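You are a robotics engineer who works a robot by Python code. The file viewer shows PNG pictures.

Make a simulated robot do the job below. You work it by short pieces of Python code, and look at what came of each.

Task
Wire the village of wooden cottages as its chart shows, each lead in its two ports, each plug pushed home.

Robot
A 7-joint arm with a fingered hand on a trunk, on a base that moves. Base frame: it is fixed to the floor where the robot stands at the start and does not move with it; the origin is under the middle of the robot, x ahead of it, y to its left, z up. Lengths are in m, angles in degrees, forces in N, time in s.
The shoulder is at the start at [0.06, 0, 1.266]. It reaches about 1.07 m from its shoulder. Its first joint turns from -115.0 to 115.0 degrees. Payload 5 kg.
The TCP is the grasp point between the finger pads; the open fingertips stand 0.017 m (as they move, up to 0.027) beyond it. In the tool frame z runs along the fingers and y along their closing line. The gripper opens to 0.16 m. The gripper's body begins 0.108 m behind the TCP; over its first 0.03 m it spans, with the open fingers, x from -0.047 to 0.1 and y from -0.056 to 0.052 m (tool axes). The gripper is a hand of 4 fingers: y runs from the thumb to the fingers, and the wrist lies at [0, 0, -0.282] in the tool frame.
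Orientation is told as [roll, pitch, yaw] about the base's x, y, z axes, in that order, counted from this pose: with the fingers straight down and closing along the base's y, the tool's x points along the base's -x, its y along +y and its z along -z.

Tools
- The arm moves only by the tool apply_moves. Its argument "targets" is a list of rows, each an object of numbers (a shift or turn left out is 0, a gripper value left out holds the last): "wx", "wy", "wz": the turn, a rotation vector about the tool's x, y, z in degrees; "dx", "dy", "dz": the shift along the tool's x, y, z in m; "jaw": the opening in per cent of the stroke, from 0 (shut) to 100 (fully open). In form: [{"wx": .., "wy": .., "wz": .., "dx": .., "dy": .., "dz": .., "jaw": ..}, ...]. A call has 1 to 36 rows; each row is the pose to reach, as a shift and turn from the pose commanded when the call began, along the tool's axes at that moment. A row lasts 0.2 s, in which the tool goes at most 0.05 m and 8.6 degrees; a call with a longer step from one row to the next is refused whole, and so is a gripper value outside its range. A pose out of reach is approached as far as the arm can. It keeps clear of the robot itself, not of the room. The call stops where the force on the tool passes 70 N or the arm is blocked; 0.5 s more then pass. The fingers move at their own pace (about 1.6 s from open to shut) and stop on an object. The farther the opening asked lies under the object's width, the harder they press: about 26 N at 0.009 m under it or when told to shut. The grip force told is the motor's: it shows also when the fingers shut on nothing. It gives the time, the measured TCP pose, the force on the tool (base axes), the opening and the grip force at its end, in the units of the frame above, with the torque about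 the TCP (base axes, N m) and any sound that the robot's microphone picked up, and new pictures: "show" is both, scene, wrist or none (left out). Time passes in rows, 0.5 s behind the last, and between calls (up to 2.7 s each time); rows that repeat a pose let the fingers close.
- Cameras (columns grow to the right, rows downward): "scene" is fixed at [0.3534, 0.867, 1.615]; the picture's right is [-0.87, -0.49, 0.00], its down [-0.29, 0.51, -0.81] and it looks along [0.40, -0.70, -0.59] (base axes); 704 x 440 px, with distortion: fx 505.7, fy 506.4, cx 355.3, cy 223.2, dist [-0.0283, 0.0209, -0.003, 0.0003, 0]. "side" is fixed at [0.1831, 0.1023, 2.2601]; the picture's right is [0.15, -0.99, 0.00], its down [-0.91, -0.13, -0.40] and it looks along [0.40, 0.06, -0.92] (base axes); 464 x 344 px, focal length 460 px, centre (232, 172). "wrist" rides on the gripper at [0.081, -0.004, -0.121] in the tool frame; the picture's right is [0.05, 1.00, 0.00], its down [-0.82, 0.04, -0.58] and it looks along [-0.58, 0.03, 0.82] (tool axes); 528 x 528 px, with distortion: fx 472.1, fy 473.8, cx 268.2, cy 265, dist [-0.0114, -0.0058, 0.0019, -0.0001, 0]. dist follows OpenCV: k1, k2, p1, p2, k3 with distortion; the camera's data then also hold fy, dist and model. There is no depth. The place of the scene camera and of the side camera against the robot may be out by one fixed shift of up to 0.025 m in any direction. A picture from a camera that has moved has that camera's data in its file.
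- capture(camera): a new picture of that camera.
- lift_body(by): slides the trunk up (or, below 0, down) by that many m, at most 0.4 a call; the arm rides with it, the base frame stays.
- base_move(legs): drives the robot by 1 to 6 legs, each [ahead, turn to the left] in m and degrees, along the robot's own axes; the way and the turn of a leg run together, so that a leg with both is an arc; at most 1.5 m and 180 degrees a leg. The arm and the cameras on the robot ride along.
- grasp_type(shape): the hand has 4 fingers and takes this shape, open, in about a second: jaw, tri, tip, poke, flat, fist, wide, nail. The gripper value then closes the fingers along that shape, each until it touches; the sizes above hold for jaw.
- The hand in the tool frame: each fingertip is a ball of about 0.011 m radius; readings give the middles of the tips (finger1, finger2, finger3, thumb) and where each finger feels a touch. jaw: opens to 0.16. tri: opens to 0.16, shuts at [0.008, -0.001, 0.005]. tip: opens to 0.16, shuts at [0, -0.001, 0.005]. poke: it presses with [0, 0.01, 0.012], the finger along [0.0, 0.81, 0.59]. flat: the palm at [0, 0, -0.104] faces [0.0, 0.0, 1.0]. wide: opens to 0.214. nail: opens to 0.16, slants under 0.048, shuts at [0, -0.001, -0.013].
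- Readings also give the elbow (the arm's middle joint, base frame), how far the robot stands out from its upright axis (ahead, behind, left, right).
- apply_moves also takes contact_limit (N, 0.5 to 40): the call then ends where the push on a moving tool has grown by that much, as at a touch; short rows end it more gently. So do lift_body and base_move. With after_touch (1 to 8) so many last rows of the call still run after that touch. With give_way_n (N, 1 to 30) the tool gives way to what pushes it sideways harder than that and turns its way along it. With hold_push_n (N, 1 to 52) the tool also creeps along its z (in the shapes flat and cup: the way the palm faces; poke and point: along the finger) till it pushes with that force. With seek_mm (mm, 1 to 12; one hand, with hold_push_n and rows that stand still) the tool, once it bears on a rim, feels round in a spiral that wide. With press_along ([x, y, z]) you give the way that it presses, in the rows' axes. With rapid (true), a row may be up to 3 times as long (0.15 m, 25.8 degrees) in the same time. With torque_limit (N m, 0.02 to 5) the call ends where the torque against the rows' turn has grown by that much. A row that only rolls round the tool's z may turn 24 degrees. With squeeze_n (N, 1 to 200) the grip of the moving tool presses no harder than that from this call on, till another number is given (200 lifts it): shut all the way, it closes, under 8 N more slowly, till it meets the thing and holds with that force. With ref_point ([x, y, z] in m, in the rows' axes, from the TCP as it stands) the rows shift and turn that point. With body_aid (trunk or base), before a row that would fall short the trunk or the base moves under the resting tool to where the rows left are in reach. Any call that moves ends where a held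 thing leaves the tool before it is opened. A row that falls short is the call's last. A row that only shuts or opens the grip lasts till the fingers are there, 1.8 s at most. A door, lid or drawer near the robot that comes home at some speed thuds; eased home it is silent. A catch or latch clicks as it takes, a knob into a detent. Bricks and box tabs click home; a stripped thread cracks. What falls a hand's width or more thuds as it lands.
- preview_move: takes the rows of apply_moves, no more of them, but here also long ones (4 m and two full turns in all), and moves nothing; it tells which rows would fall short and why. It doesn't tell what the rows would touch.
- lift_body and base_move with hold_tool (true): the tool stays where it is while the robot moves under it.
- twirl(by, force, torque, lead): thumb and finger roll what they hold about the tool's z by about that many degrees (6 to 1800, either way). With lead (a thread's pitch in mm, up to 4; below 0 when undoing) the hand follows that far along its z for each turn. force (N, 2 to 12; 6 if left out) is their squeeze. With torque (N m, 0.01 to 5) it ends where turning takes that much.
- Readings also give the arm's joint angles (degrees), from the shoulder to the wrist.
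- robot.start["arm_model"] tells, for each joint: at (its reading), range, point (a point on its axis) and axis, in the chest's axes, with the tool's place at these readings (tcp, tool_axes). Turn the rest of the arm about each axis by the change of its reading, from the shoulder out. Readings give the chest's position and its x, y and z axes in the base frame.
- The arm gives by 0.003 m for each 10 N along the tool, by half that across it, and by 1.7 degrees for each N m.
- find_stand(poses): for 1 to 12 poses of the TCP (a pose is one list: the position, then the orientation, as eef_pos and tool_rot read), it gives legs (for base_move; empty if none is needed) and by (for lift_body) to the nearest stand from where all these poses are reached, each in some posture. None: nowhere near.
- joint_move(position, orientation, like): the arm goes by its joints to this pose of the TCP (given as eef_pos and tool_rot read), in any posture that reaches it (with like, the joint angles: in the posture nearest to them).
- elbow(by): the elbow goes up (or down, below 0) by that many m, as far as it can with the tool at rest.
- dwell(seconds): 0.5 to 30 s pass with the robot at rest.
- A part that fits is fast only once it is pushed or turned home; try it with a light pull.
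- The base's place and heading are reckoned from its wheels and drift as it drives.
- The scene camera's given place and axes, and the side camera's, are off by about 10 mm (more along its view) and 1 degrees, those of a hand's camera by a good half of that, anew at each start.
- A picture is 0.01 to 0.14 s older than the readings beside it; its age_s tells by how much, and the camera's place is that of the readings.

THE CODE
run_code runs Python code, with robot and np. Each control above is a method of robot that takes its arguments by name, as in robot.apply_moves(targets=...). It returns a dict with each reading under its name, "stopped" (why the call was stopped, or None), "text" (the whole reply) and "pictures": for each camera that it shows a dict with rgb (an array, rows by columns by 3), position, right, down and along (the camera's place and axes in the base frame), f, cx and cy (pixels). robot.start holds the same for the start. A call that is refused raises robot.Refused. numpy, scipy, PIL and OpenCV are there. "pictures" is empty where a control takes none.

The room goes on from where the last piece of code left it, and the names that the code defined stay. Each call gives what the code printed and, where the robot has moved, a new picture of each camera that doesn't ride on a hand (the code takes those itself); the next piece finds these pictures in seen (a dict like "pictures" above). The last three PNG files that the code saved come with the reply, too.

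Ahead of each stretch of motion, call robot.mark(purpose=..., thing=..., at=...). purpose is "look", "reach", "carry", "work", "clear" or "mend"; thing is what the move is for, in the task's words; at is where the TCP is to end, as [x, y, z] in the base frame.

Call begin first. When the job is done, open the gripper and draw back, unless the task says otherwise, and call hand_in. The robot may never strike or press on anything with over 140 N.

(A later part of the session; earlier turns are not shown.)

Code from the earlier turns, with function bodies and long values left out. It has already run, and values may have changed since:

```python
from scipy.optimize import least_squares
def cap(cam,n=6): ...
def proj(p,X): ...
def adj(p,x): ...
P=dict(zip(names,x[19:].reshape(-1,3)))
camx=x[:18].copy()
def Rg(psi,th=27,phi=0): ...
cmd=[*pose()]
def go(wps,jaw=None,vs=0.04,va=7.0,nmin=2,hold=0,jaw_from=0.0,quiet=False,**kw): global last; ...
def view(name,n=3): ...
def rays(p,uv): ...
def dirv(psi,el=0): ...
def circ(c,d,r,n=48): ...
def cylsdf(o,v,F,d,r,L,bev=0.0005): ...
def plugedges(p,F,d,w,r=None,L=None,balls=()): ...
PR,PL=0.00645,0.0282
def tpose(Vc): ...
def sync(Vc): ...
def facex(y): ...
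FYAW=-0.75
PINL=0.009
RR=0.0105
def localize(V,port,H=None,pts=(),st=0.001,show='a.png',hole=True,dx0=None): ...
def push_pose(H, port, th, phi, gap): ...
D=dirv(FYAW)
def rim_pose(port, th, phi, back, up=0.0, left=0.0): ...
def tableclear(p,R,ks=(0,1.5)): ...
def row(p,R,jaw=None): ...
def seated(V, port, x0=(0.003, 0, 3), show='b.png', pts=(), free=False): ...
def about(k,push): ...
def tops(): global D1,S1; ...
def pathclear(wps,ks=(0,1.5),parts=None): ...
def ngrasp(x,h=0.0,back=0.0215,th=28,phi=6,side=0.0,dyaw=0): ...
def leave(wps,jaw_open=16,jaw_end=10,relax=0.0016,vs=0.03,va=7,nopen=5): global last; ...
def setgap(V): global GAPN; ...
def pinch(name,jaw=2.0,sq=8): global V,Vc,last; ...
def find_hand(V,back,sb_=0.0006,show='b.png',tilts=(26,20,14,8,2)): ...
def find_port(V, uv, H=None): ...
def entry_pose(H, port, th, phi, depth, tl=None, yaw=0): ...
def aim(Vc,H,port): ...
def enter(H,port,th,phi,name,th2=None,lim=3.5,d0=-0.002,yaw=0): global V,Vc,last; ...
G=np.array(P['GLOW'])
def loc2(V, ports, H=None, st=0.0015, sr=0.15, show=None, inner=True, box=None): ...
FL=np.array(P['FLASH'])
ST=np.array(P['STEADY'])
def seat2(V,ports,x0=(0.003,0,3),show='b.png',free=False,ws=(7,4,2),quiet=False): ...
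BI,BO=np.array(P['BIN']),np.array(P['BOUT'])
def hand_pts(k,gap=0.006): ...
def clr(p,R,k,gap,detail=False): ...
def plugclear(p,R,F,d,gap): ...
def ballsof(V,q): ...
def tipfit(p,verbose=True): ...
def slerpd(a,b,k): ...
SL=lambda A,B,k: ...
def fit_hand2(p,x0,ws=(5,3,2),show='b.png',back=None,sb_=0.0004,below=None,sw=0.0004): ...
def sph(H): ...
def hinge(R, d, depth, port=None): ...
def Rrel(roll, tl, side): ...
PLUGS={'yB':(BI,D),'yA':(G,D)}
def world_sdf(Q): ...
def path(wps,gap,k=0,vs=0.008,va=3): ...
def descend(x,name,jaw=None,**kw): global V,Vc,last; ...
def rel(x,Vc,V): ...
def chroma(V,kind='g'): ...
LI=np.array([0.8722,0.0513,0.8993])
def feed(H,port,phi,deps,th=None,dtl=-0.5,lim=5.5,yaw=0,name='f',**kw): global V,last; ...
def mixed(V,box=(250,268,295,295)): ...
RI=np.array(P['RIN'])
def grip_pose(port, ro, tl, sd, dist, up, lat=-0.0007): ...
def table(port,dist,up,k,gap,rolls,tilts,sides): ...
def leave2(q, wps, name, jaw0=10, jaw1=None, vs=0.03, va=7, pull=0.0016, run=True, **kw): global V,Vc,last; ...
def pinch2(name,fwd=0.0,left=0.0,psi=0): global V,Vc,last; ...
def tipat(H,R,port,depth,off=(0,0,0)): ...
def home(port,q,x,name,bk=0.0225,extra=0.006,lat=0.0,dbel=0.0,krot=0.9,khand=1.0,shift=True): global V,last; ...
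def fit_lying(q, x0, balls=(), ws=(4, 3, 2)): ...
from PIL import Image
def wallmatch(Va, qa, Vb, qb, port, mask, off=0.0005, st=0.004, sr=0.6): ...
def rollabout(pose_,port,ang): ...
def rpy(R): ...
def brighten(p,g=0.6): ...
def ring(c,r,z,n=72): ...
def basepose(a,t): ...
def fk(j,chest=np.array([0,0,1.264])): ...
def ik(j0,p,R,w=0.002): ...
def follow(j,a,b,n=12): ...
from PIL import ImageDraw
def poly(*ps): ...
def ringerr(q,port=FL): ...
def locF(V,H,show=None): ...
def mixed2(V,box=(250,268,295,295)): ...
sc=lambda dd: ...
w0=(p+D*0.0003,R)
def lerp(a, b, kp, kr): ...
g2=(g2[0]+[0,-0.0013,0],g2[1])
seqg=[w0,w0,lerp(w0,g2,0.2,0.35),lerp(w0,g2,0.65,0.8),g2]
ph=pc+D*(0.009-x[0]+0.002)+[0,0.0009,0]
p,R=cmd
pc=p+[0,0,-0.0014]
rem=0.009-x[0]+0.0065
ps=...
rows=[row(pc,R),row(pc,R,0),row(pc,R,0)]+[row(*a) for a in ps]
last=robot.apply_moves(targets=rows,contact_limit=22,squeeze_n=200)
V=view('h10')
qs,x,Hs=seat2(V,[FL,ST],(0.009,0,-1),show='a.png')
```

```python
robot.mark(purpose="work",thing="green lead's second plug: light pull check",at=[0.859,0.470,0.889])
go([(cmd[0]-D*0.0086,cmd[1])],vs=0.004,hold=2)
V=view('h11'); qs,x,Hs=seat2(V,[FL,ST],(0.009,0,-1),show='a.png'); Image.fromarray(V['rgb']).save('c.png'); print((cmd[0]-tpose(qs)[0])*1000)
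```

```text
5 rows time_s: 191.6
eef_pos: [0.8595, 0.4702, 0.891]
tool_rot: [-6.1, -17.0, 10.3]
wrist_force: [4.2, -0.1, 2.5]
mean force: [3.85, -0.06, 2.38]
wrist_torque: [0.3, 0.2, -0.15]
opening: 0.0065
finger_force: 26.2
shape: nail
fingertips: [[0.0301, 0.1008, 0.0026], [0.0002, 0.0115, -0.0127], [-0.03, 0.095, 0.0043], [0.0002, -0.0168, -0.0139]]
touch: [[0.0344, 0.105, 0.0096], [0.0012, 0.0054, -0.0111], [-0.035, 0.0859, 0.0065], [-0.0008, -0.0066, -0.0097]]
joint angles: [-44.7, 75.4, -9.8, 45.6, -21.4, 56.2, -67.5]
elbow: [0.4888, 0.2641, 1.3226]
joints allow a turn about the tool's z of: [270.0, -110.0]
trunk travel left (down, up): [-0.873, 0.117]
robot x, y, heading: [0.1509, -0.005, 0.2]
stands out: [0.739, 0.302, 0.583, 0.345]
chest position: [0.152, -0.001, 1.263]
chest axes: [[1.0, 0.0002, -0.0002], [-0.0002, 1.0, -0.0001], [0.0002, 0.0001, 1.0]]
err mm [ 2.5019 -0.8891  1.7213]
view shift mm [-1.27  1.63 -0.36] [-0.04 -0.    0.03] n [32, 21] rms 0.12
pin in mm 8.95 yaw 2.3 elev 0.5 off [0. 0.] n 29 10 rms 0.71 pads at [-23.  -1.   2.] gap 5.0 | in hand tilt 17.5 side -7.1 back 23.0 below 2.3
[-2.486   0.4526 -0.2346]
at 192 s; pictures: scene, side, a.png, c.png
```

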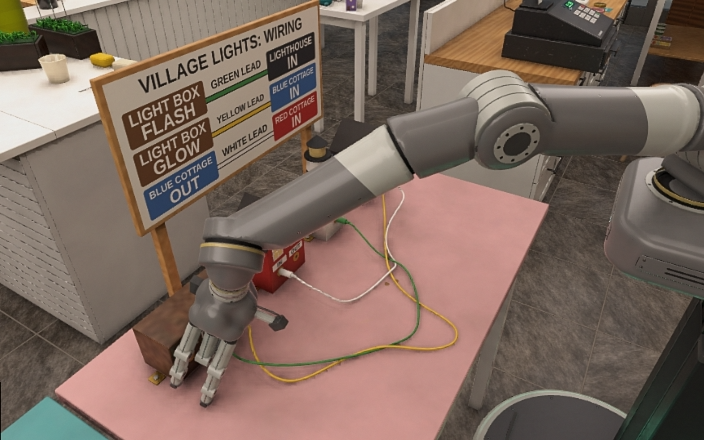

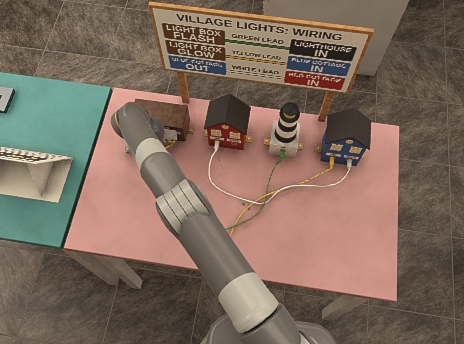

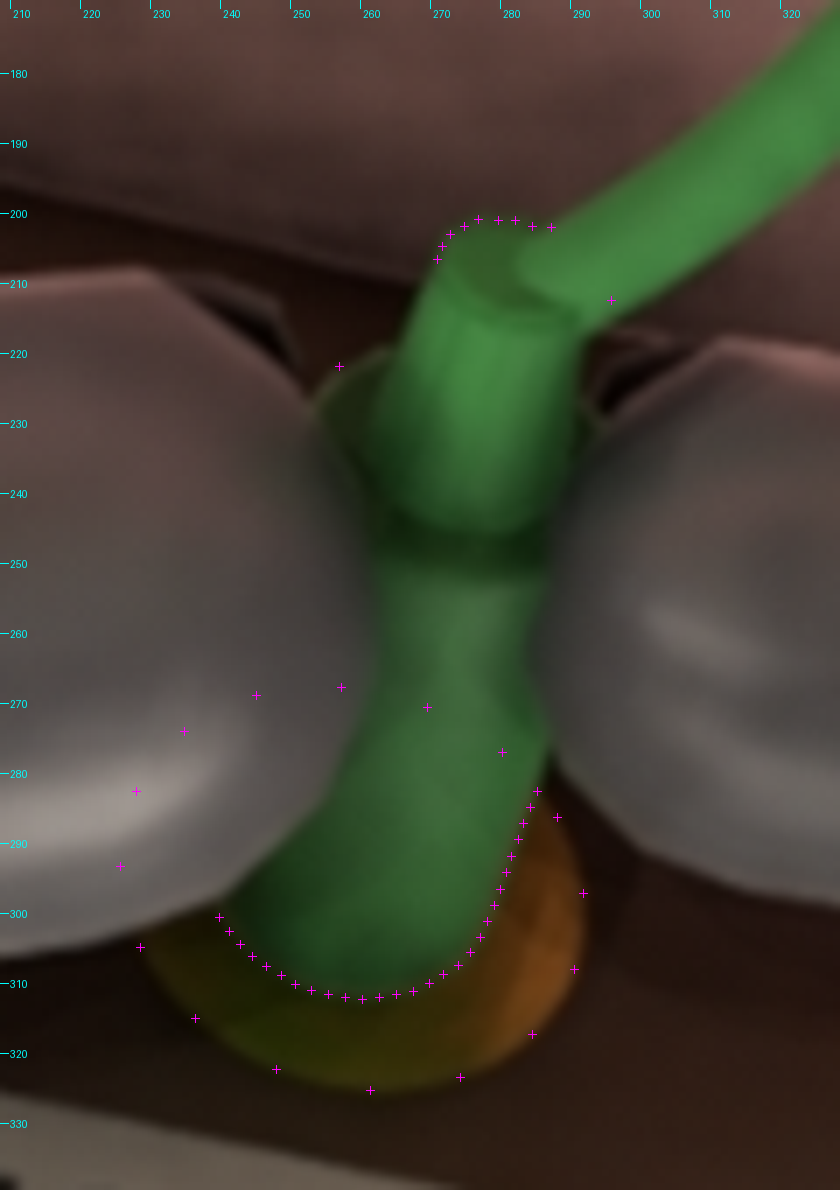

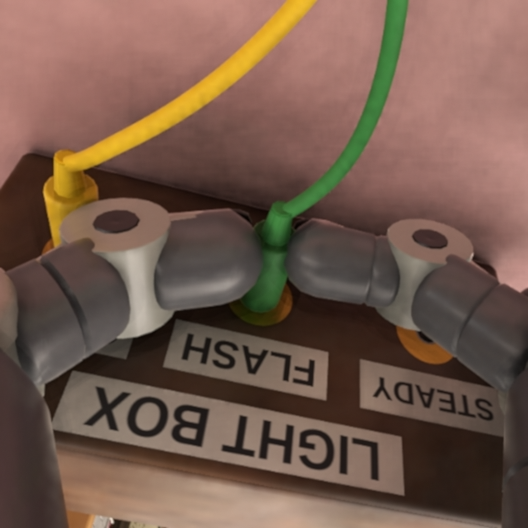

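```python
qh11=qs; PLUGS['gB']=(FL,D)
p_,R_=tpose(qh11); u=R_@np.array([-np.sin(np.radians(17)),0,-np.cos(np.radians(17))]); print(u)
fin=(np.array([0.715,0.35,1.04]),Rg(0,2,0))
wl=[(p_-D*0.004+u*0.013,R_),(p_-D*0.024+u*0.038,R_),(np.array([0.785,0.435,0.985]),Rg(6,11,-3)),fin]
sv=list(cmd); leave2(qh11,wl,'end',run=False)
cmd[:]=(p_,R_); print(path(wl,0.0144,k=0)[:8]); print(clr(*fin,0,0.16,True)); cmd[:]=sv
```

```text
[-0.0198  0.1009  0.9947]
[('f2-gB', 1.4), ('f2-gB', 3.5), ('f2-gB', 7.5), ('f2-gB', 12.9), ('th-gB', 18.7), ('f2-gB', 24.3), ('th-box', 29.6), ('th-box', 34.7)] ('th-box', 40.1) 10
every row is in reach
fingertips at the last pose, as now bent (base frame): [[0.683, 0.45, 1.036], [0.712, 0.362, 1.053], [0.743, 0.445, 1.037], [0.713, 0.334, 1.055]]
[('f2-gB', 0.6), ('f2-gB', 2.8), ('f2-gB', 7.0), ('f2-gB', 12.4), ('th-gB', 18.3), ('f2-gB', 23.9), ('f2-gB', 29.6), ('th-box', 34.9)]
[('th-redroof', 139.5), ('th-red', 147.1), ('f3-box', 158.8), ('palm-redroof', 165.7)]
at 192 s; pictures: scene, side
```

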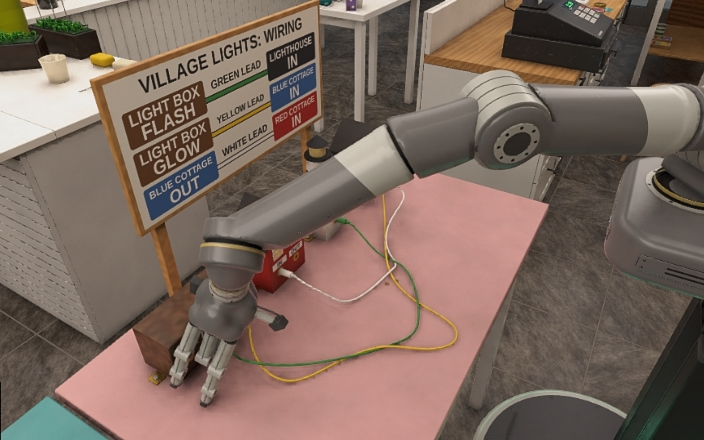

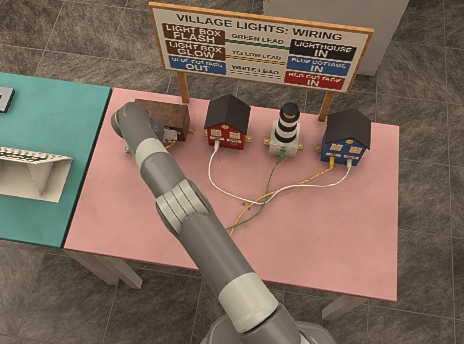

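```python
robot.mark(purpose="clear",thing="green lead's second plug",at=[0.715,0.35,1.04])
leave2(qh11,wl,'end',jaw0=9,jaw1=100,vs=0.022,pull=0.0022)
Image.fromarray(V['rgb'][::-1,::-1]).resize((1056,1056),Image.LANCZOS).save('c.png')
S1=adj(cap('scene'),camx[:6]); D1=adj(cap('side'),camx[6:12])
Image.fromarray(S1['rgb'][110:420,110:500]).resize((1560,1240),Image.LANCZOS).save('a.png')
Image.fromarray(D1['rgb'][0:280,100:410]).resize((1395,1260),Image.LANCZOS).save('b.png')
```

```text
time_s: 195.1
eef_pos: [0.7149, 0.3513, 1.0405]
tool_rot: [-0.6, -2.4, 0.2]
wrist_force: [0.0, -0.2, 0.5]
wrist_torque: [0.02, 0.03, 0.0]
opening: 0.1593
finger_force: 0.1
shape: nail
fingertips: [[0.0298, 0.1254, -0.0154], [0.0008, 0.0913, 0.0062], [-0.0303, 0.123, -0.0139], [0.0, -0.0941, 0.0048]]
joint angles: [-39.4, 39.4, -5.2, 89.6, -13.5, 57.7, -71.3]
elbow: [0.426, 0.1709, 1.5393]
joints allow a turn about the tool's z of: [320.0, -120.0]
trunk travel left (down, up): [-0.873, 0.117]
robot x, y, heading: [0.1507, -0.005, 0.2]
stands out: [0.612, 0.302, 0.491, 0.345]
chest position: [0.1516, -0.0007, 1.263]
chest axes: [[1.0, 0.0008, -0.0001], [-0.0008, 1.0, -0.0003], [0.0001, 0.0003, 1.0]]
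at 195 s; pictures: scene, side, c.png, a.png, b.png
```

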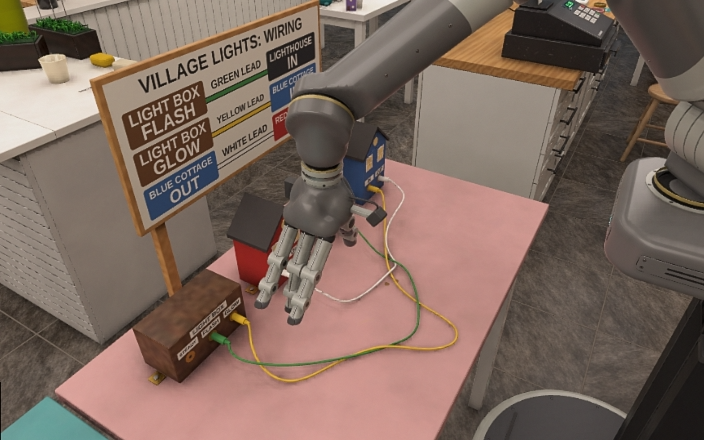

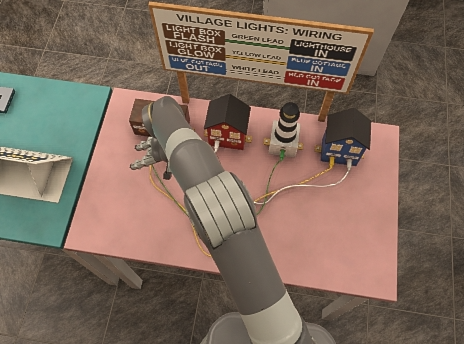

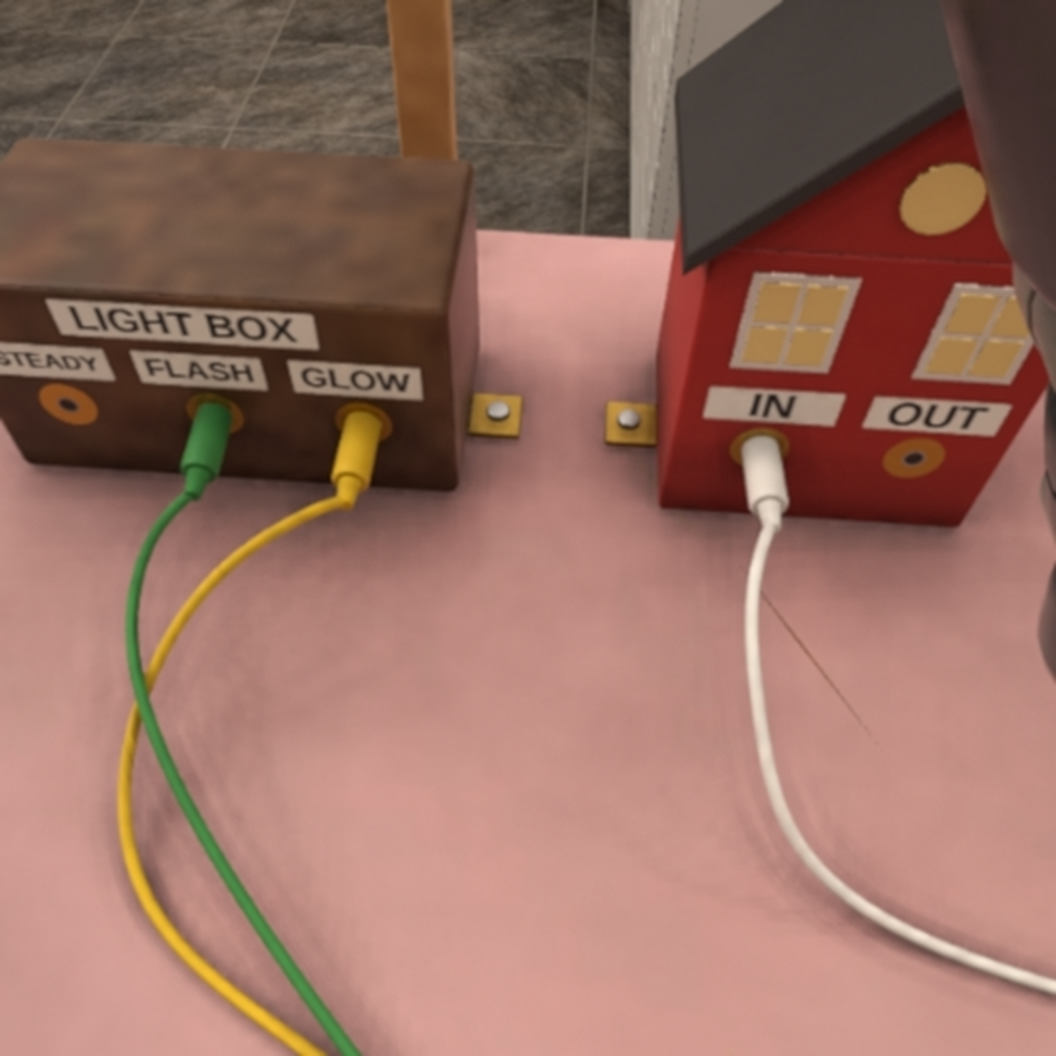

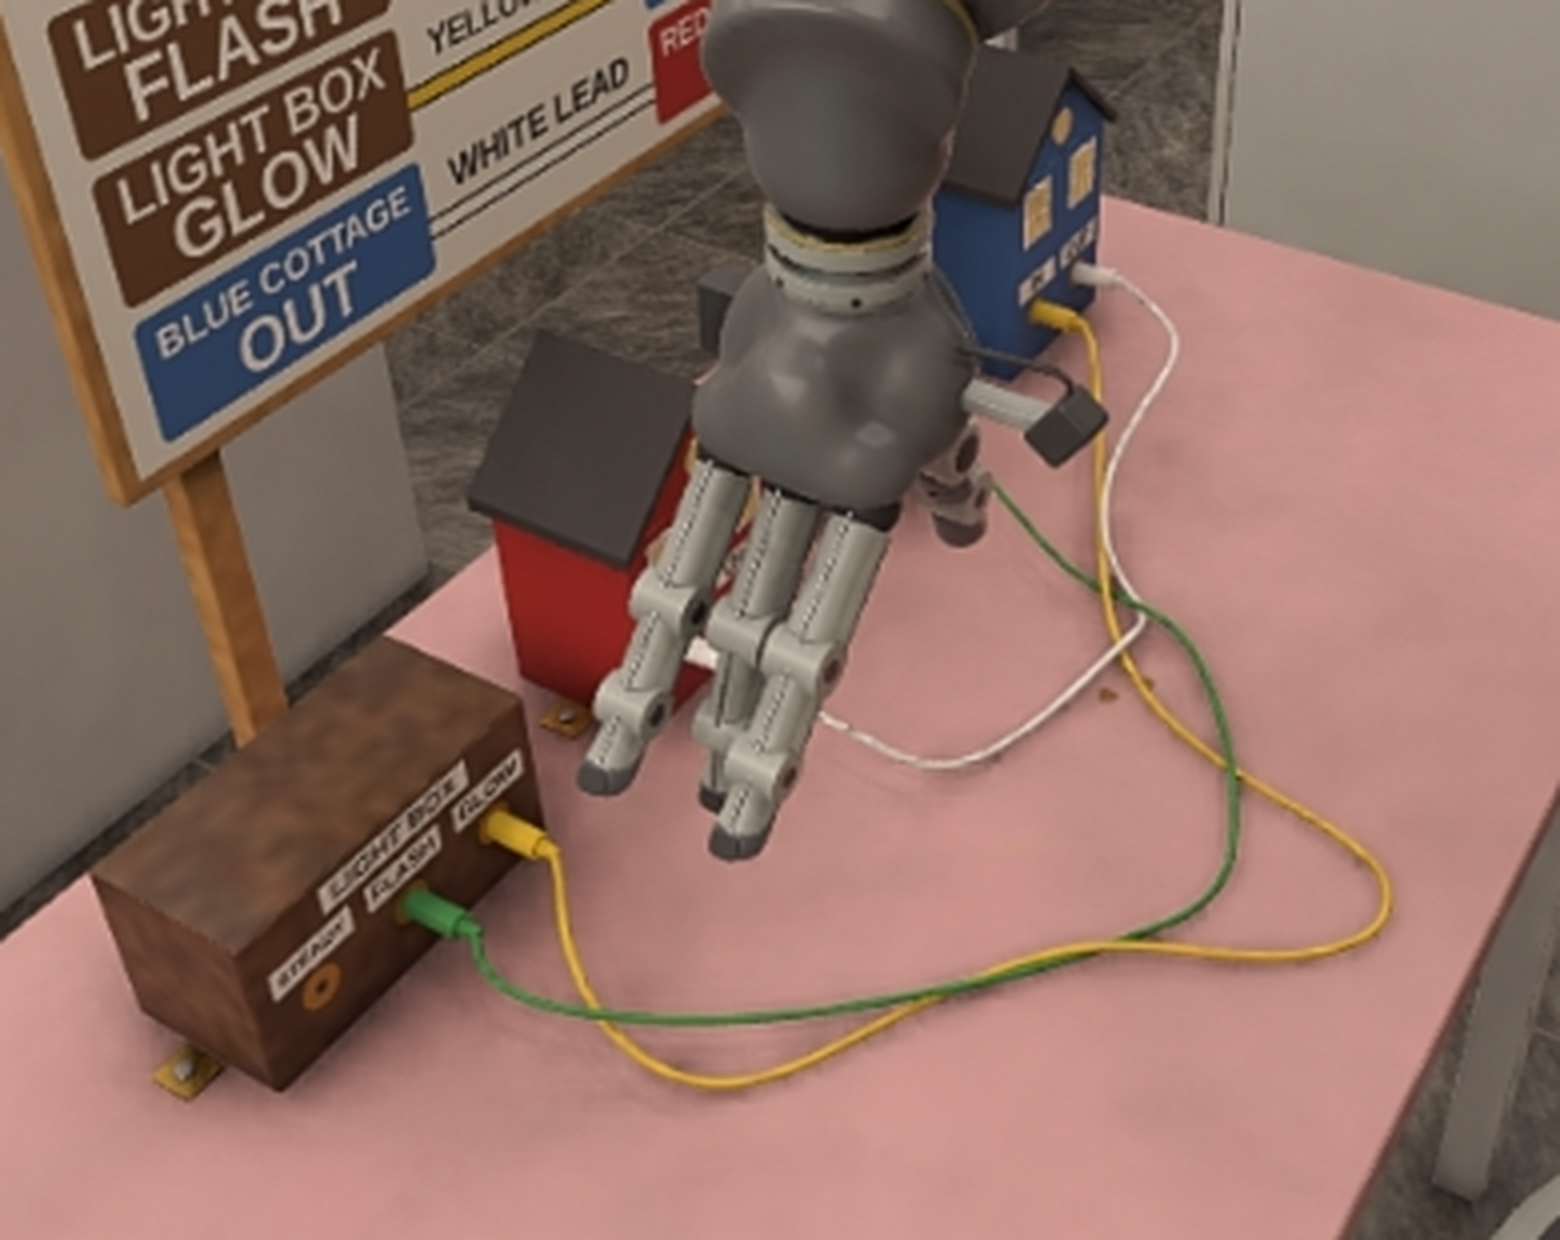

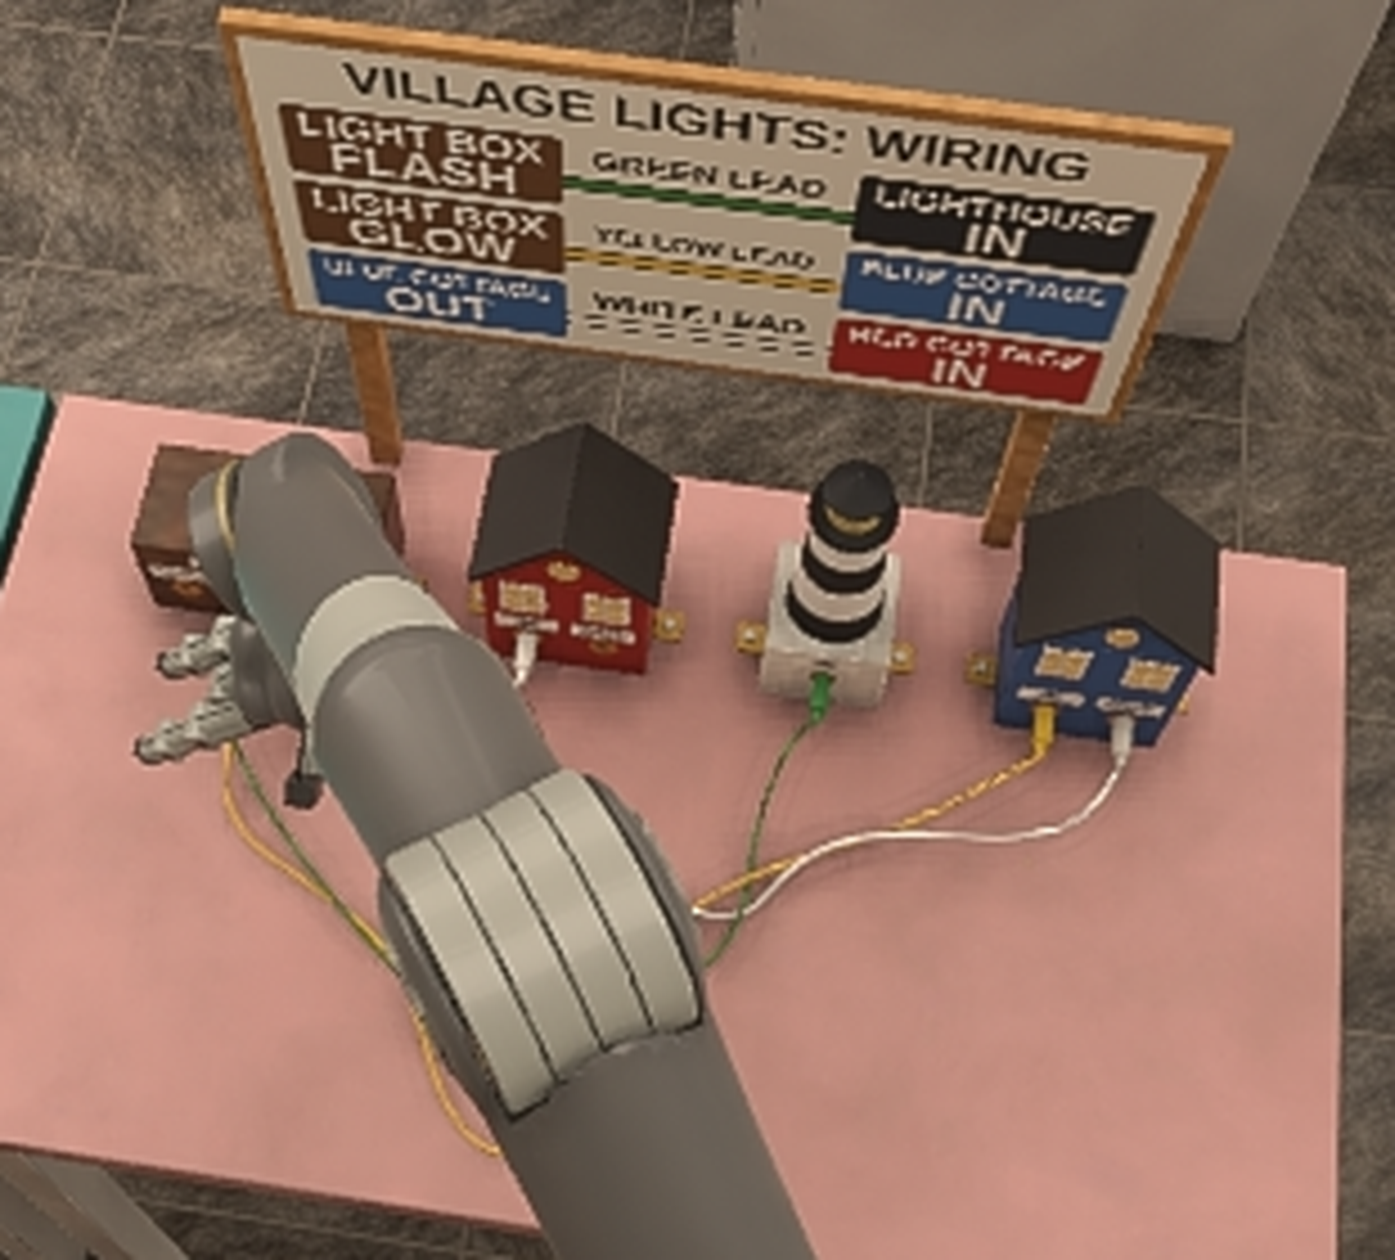

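```python
V=view('end2',6)
for i,(nm,ports) in enumerate((('FLASH',[FL,ST]),('GLOW',[G,ST,P['ROUT']]),('red IN',[RI,P['ROUT'],ST]))):
    print(nm); q_,x_,_=seat2(V,ports,(0.009,0,0),show=None,ws=(3,2,1.5))
W=Image.new('RGB',(1500,1000))
qe=loc2(V,[G,FL,ST,RI,P['ROUT']],None,st=0.004)
for i,pt in enumerate((FL,G,RI)):
    u_=proj(qe,pt-D*0.016).astype(int); W.paste(Image.fromarray(V['rgb'][u_[1]-40:u_[1]+40,u_[0]-40:u_[0]+40][::-1,::-1]).resize((500,500),Image.BICUBIC),(500*i,0))
D1=adj(cap('side',8),camx[6:12])
for i,pt in enumerate((LI,BI,BO)):
    u_=proj(D1,pt-D*0.016).round().astype(int); im=Image.fromarray(D1['rgb'][u_[1]-14:u_[1]+14,u_[0]-14:u_[0]+14]).resize((504,504),Image.BICUBIC); dr=ImageDraw.Draw(im)
    for s_ in (0,PL):
        c=(proj(D1,np.array([pt-D*s_+[0,0.0065,0],pt-D*s_-[0,0.0065,0]]))-(u_-14)+0.5)*18; dr.line([tuple(c[0]),tuple(c[1])],fill=(255,0,255),width=2)
    W.paste(im,(500*i,500))
W.save('a.png')
```

```text
FLASH
view shift mm [ 3.74  2.34 -5.61] [ 0.1  -9.58  0.38] n [54, 72] rms 3.27
pin in mm 12.15 yaw 2.9 elev 5.0 off [0. 0.] n 35 13 rms 2.22 pads at [-180.8 -125.3  119.1] gap 171.4 | in hand tilt 7.0 side 1.6 back 178.6 below 134.7
GLOW
view shift mm [ 0.14  0.85 -2.26] [-0.22 -0.64 -0.45] n [54, 72, 72] rms 1.94
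pin in mm 7.79 yaw 0.6 elev -2.2 off [-0.  0.] n 36 13 rms 0.93 pads at [-164.1  -67.7  150.2] gap 171.4 | in hand tilt 5.3 side 0.1 back 169.1 below 142.7
red IN
view shift mm [-0.4   0.4  -2.45] [ 0.07 -0.84 -0.18] n [52, 72, 72] rms 0.63
pin in mm 8.67 yaw 0.3 elev -3.3 off [-0.  0.] n 37 10 rms 1.3 pads at [-163.5   76.1  149.6] gap 171.4 | in hand tilt 6.6 side -0.4 back 171.1 below 140.2
view shift mm [-0.13  0.77 -3.05] [ -0.27 -10.78  -0.42] n [70, 68, 72, 71, 72] rms 3.44
at 195 s; pictures: a.png
```

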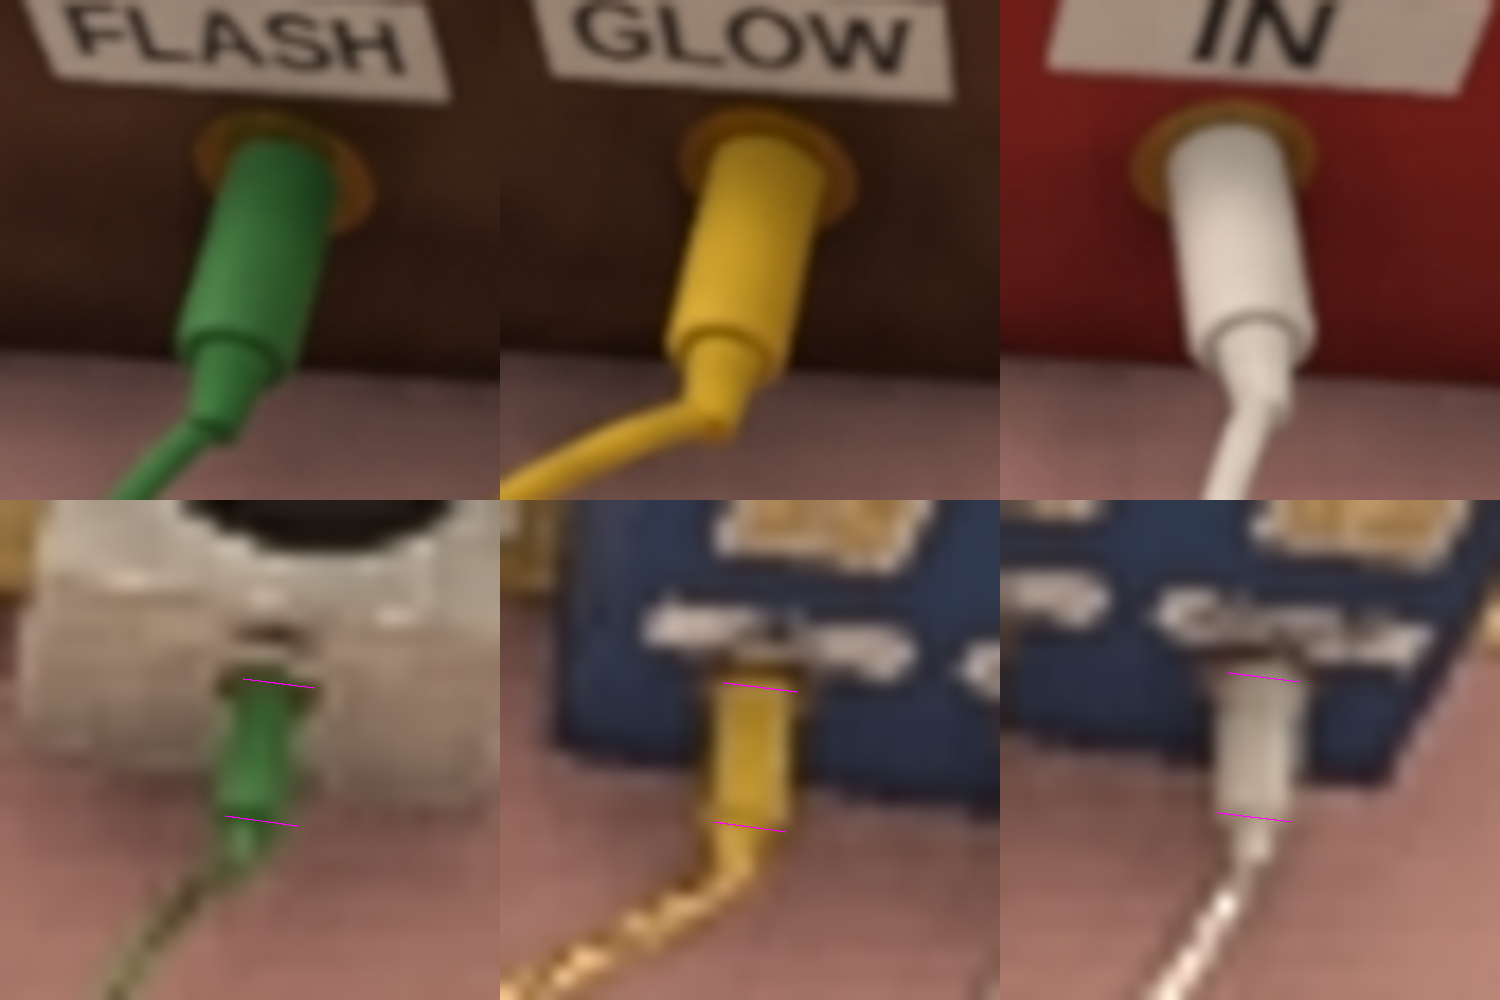

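```python
qe=loc2(V,[ST,P['ROUT']],None,st=0.004)
W=Image.new('RGB',(1680,700))
for i,(nm,pt) in enumerate((('FLASH',FL),('GLOW',G),('red IN',RI))):
    x=np.array([0.009,0,0.]); un=lambda x:(pt+D*x[0]-dirv(FYAW+x[1],x[2])*PINL,dirv(FYAW+x[1],x[2]))
    for w in (3,2,1.5):
        F,d=un(x); e=plugedges(qe,F,d,w); o,v=rays(qe,e)
        s=least_squares(lambda x:np.r_[cylsdf(o,v,*un(x),PR,PL)/0.0003,x[1:]/2],x,loss='soft_l1',x_scale=[1e-3,1,1]); x=s.x
    print(nm,'pin in mm %.1f yaw %.1f elev %.1f'%(x[0]*1000,x[1],x[2]),len(e),np.sqrt(np.mean(s.fun**2)).round(2))
    u_=proj(qe,pt-D*0.016).astype(int); im=Image.fromarray((255*(V['rgb'][u_[1]-35:u_[1]+35,u_[0]-28:u_[0]+28]/255.)**0.7).astype(np.uint8)).resize((560,700),Image.BICUBIC); dr=ImageDraw.Draw(im)
    for C in (circ(pt,D,RR,30),circ(pt,D,PR,24),circ(pt-D*PL,D,PR,24)):
        for c in (proj(qe,C)-(u_-[28,35])+0.5)*10: dr.ellipse([c[0]-2,c[1]-2,c[0]+2,c[1]+2],fill=(255,0,255))
    W.paste(im.rotate(180),(560*i,0))
W.save('a.png')
```

```text
view shift mm [ 0.12  0.16 -1.76] [ 0.19 -0.68 -0.06] n [72, 72] rms 0.35
FLASH pin in mm 8.2 yaw 3.9 elev -0.2 37 0.51
GLOW pin in mm 8.4 yaw 1.7 elev 0.3 36 0.66
red IN pin in mm 8.8 yaw 1.1 elev -3.1 37 0.5
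at 195 s; pictures: a.png
```

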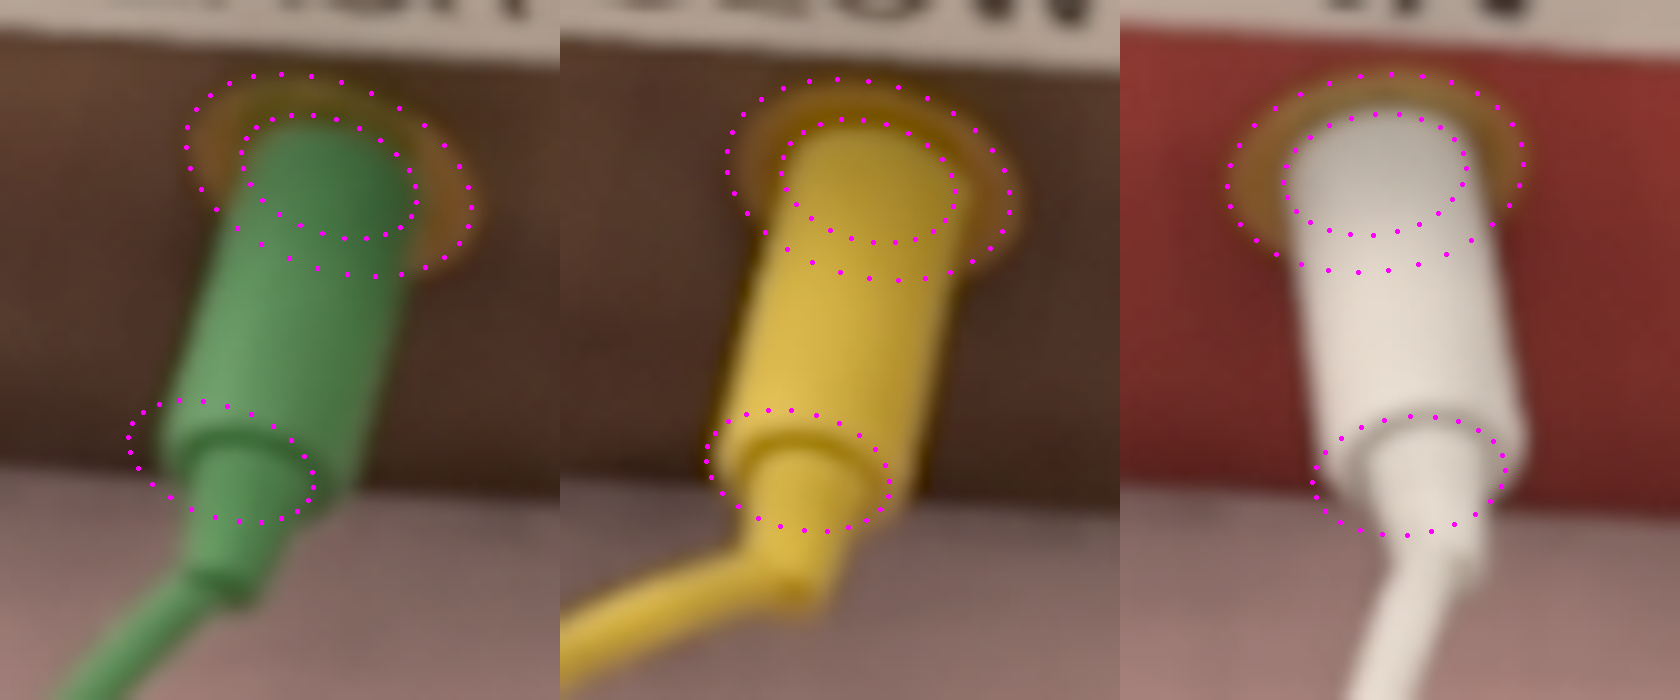

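Request:
hand_in()

```text
Handed in.
```

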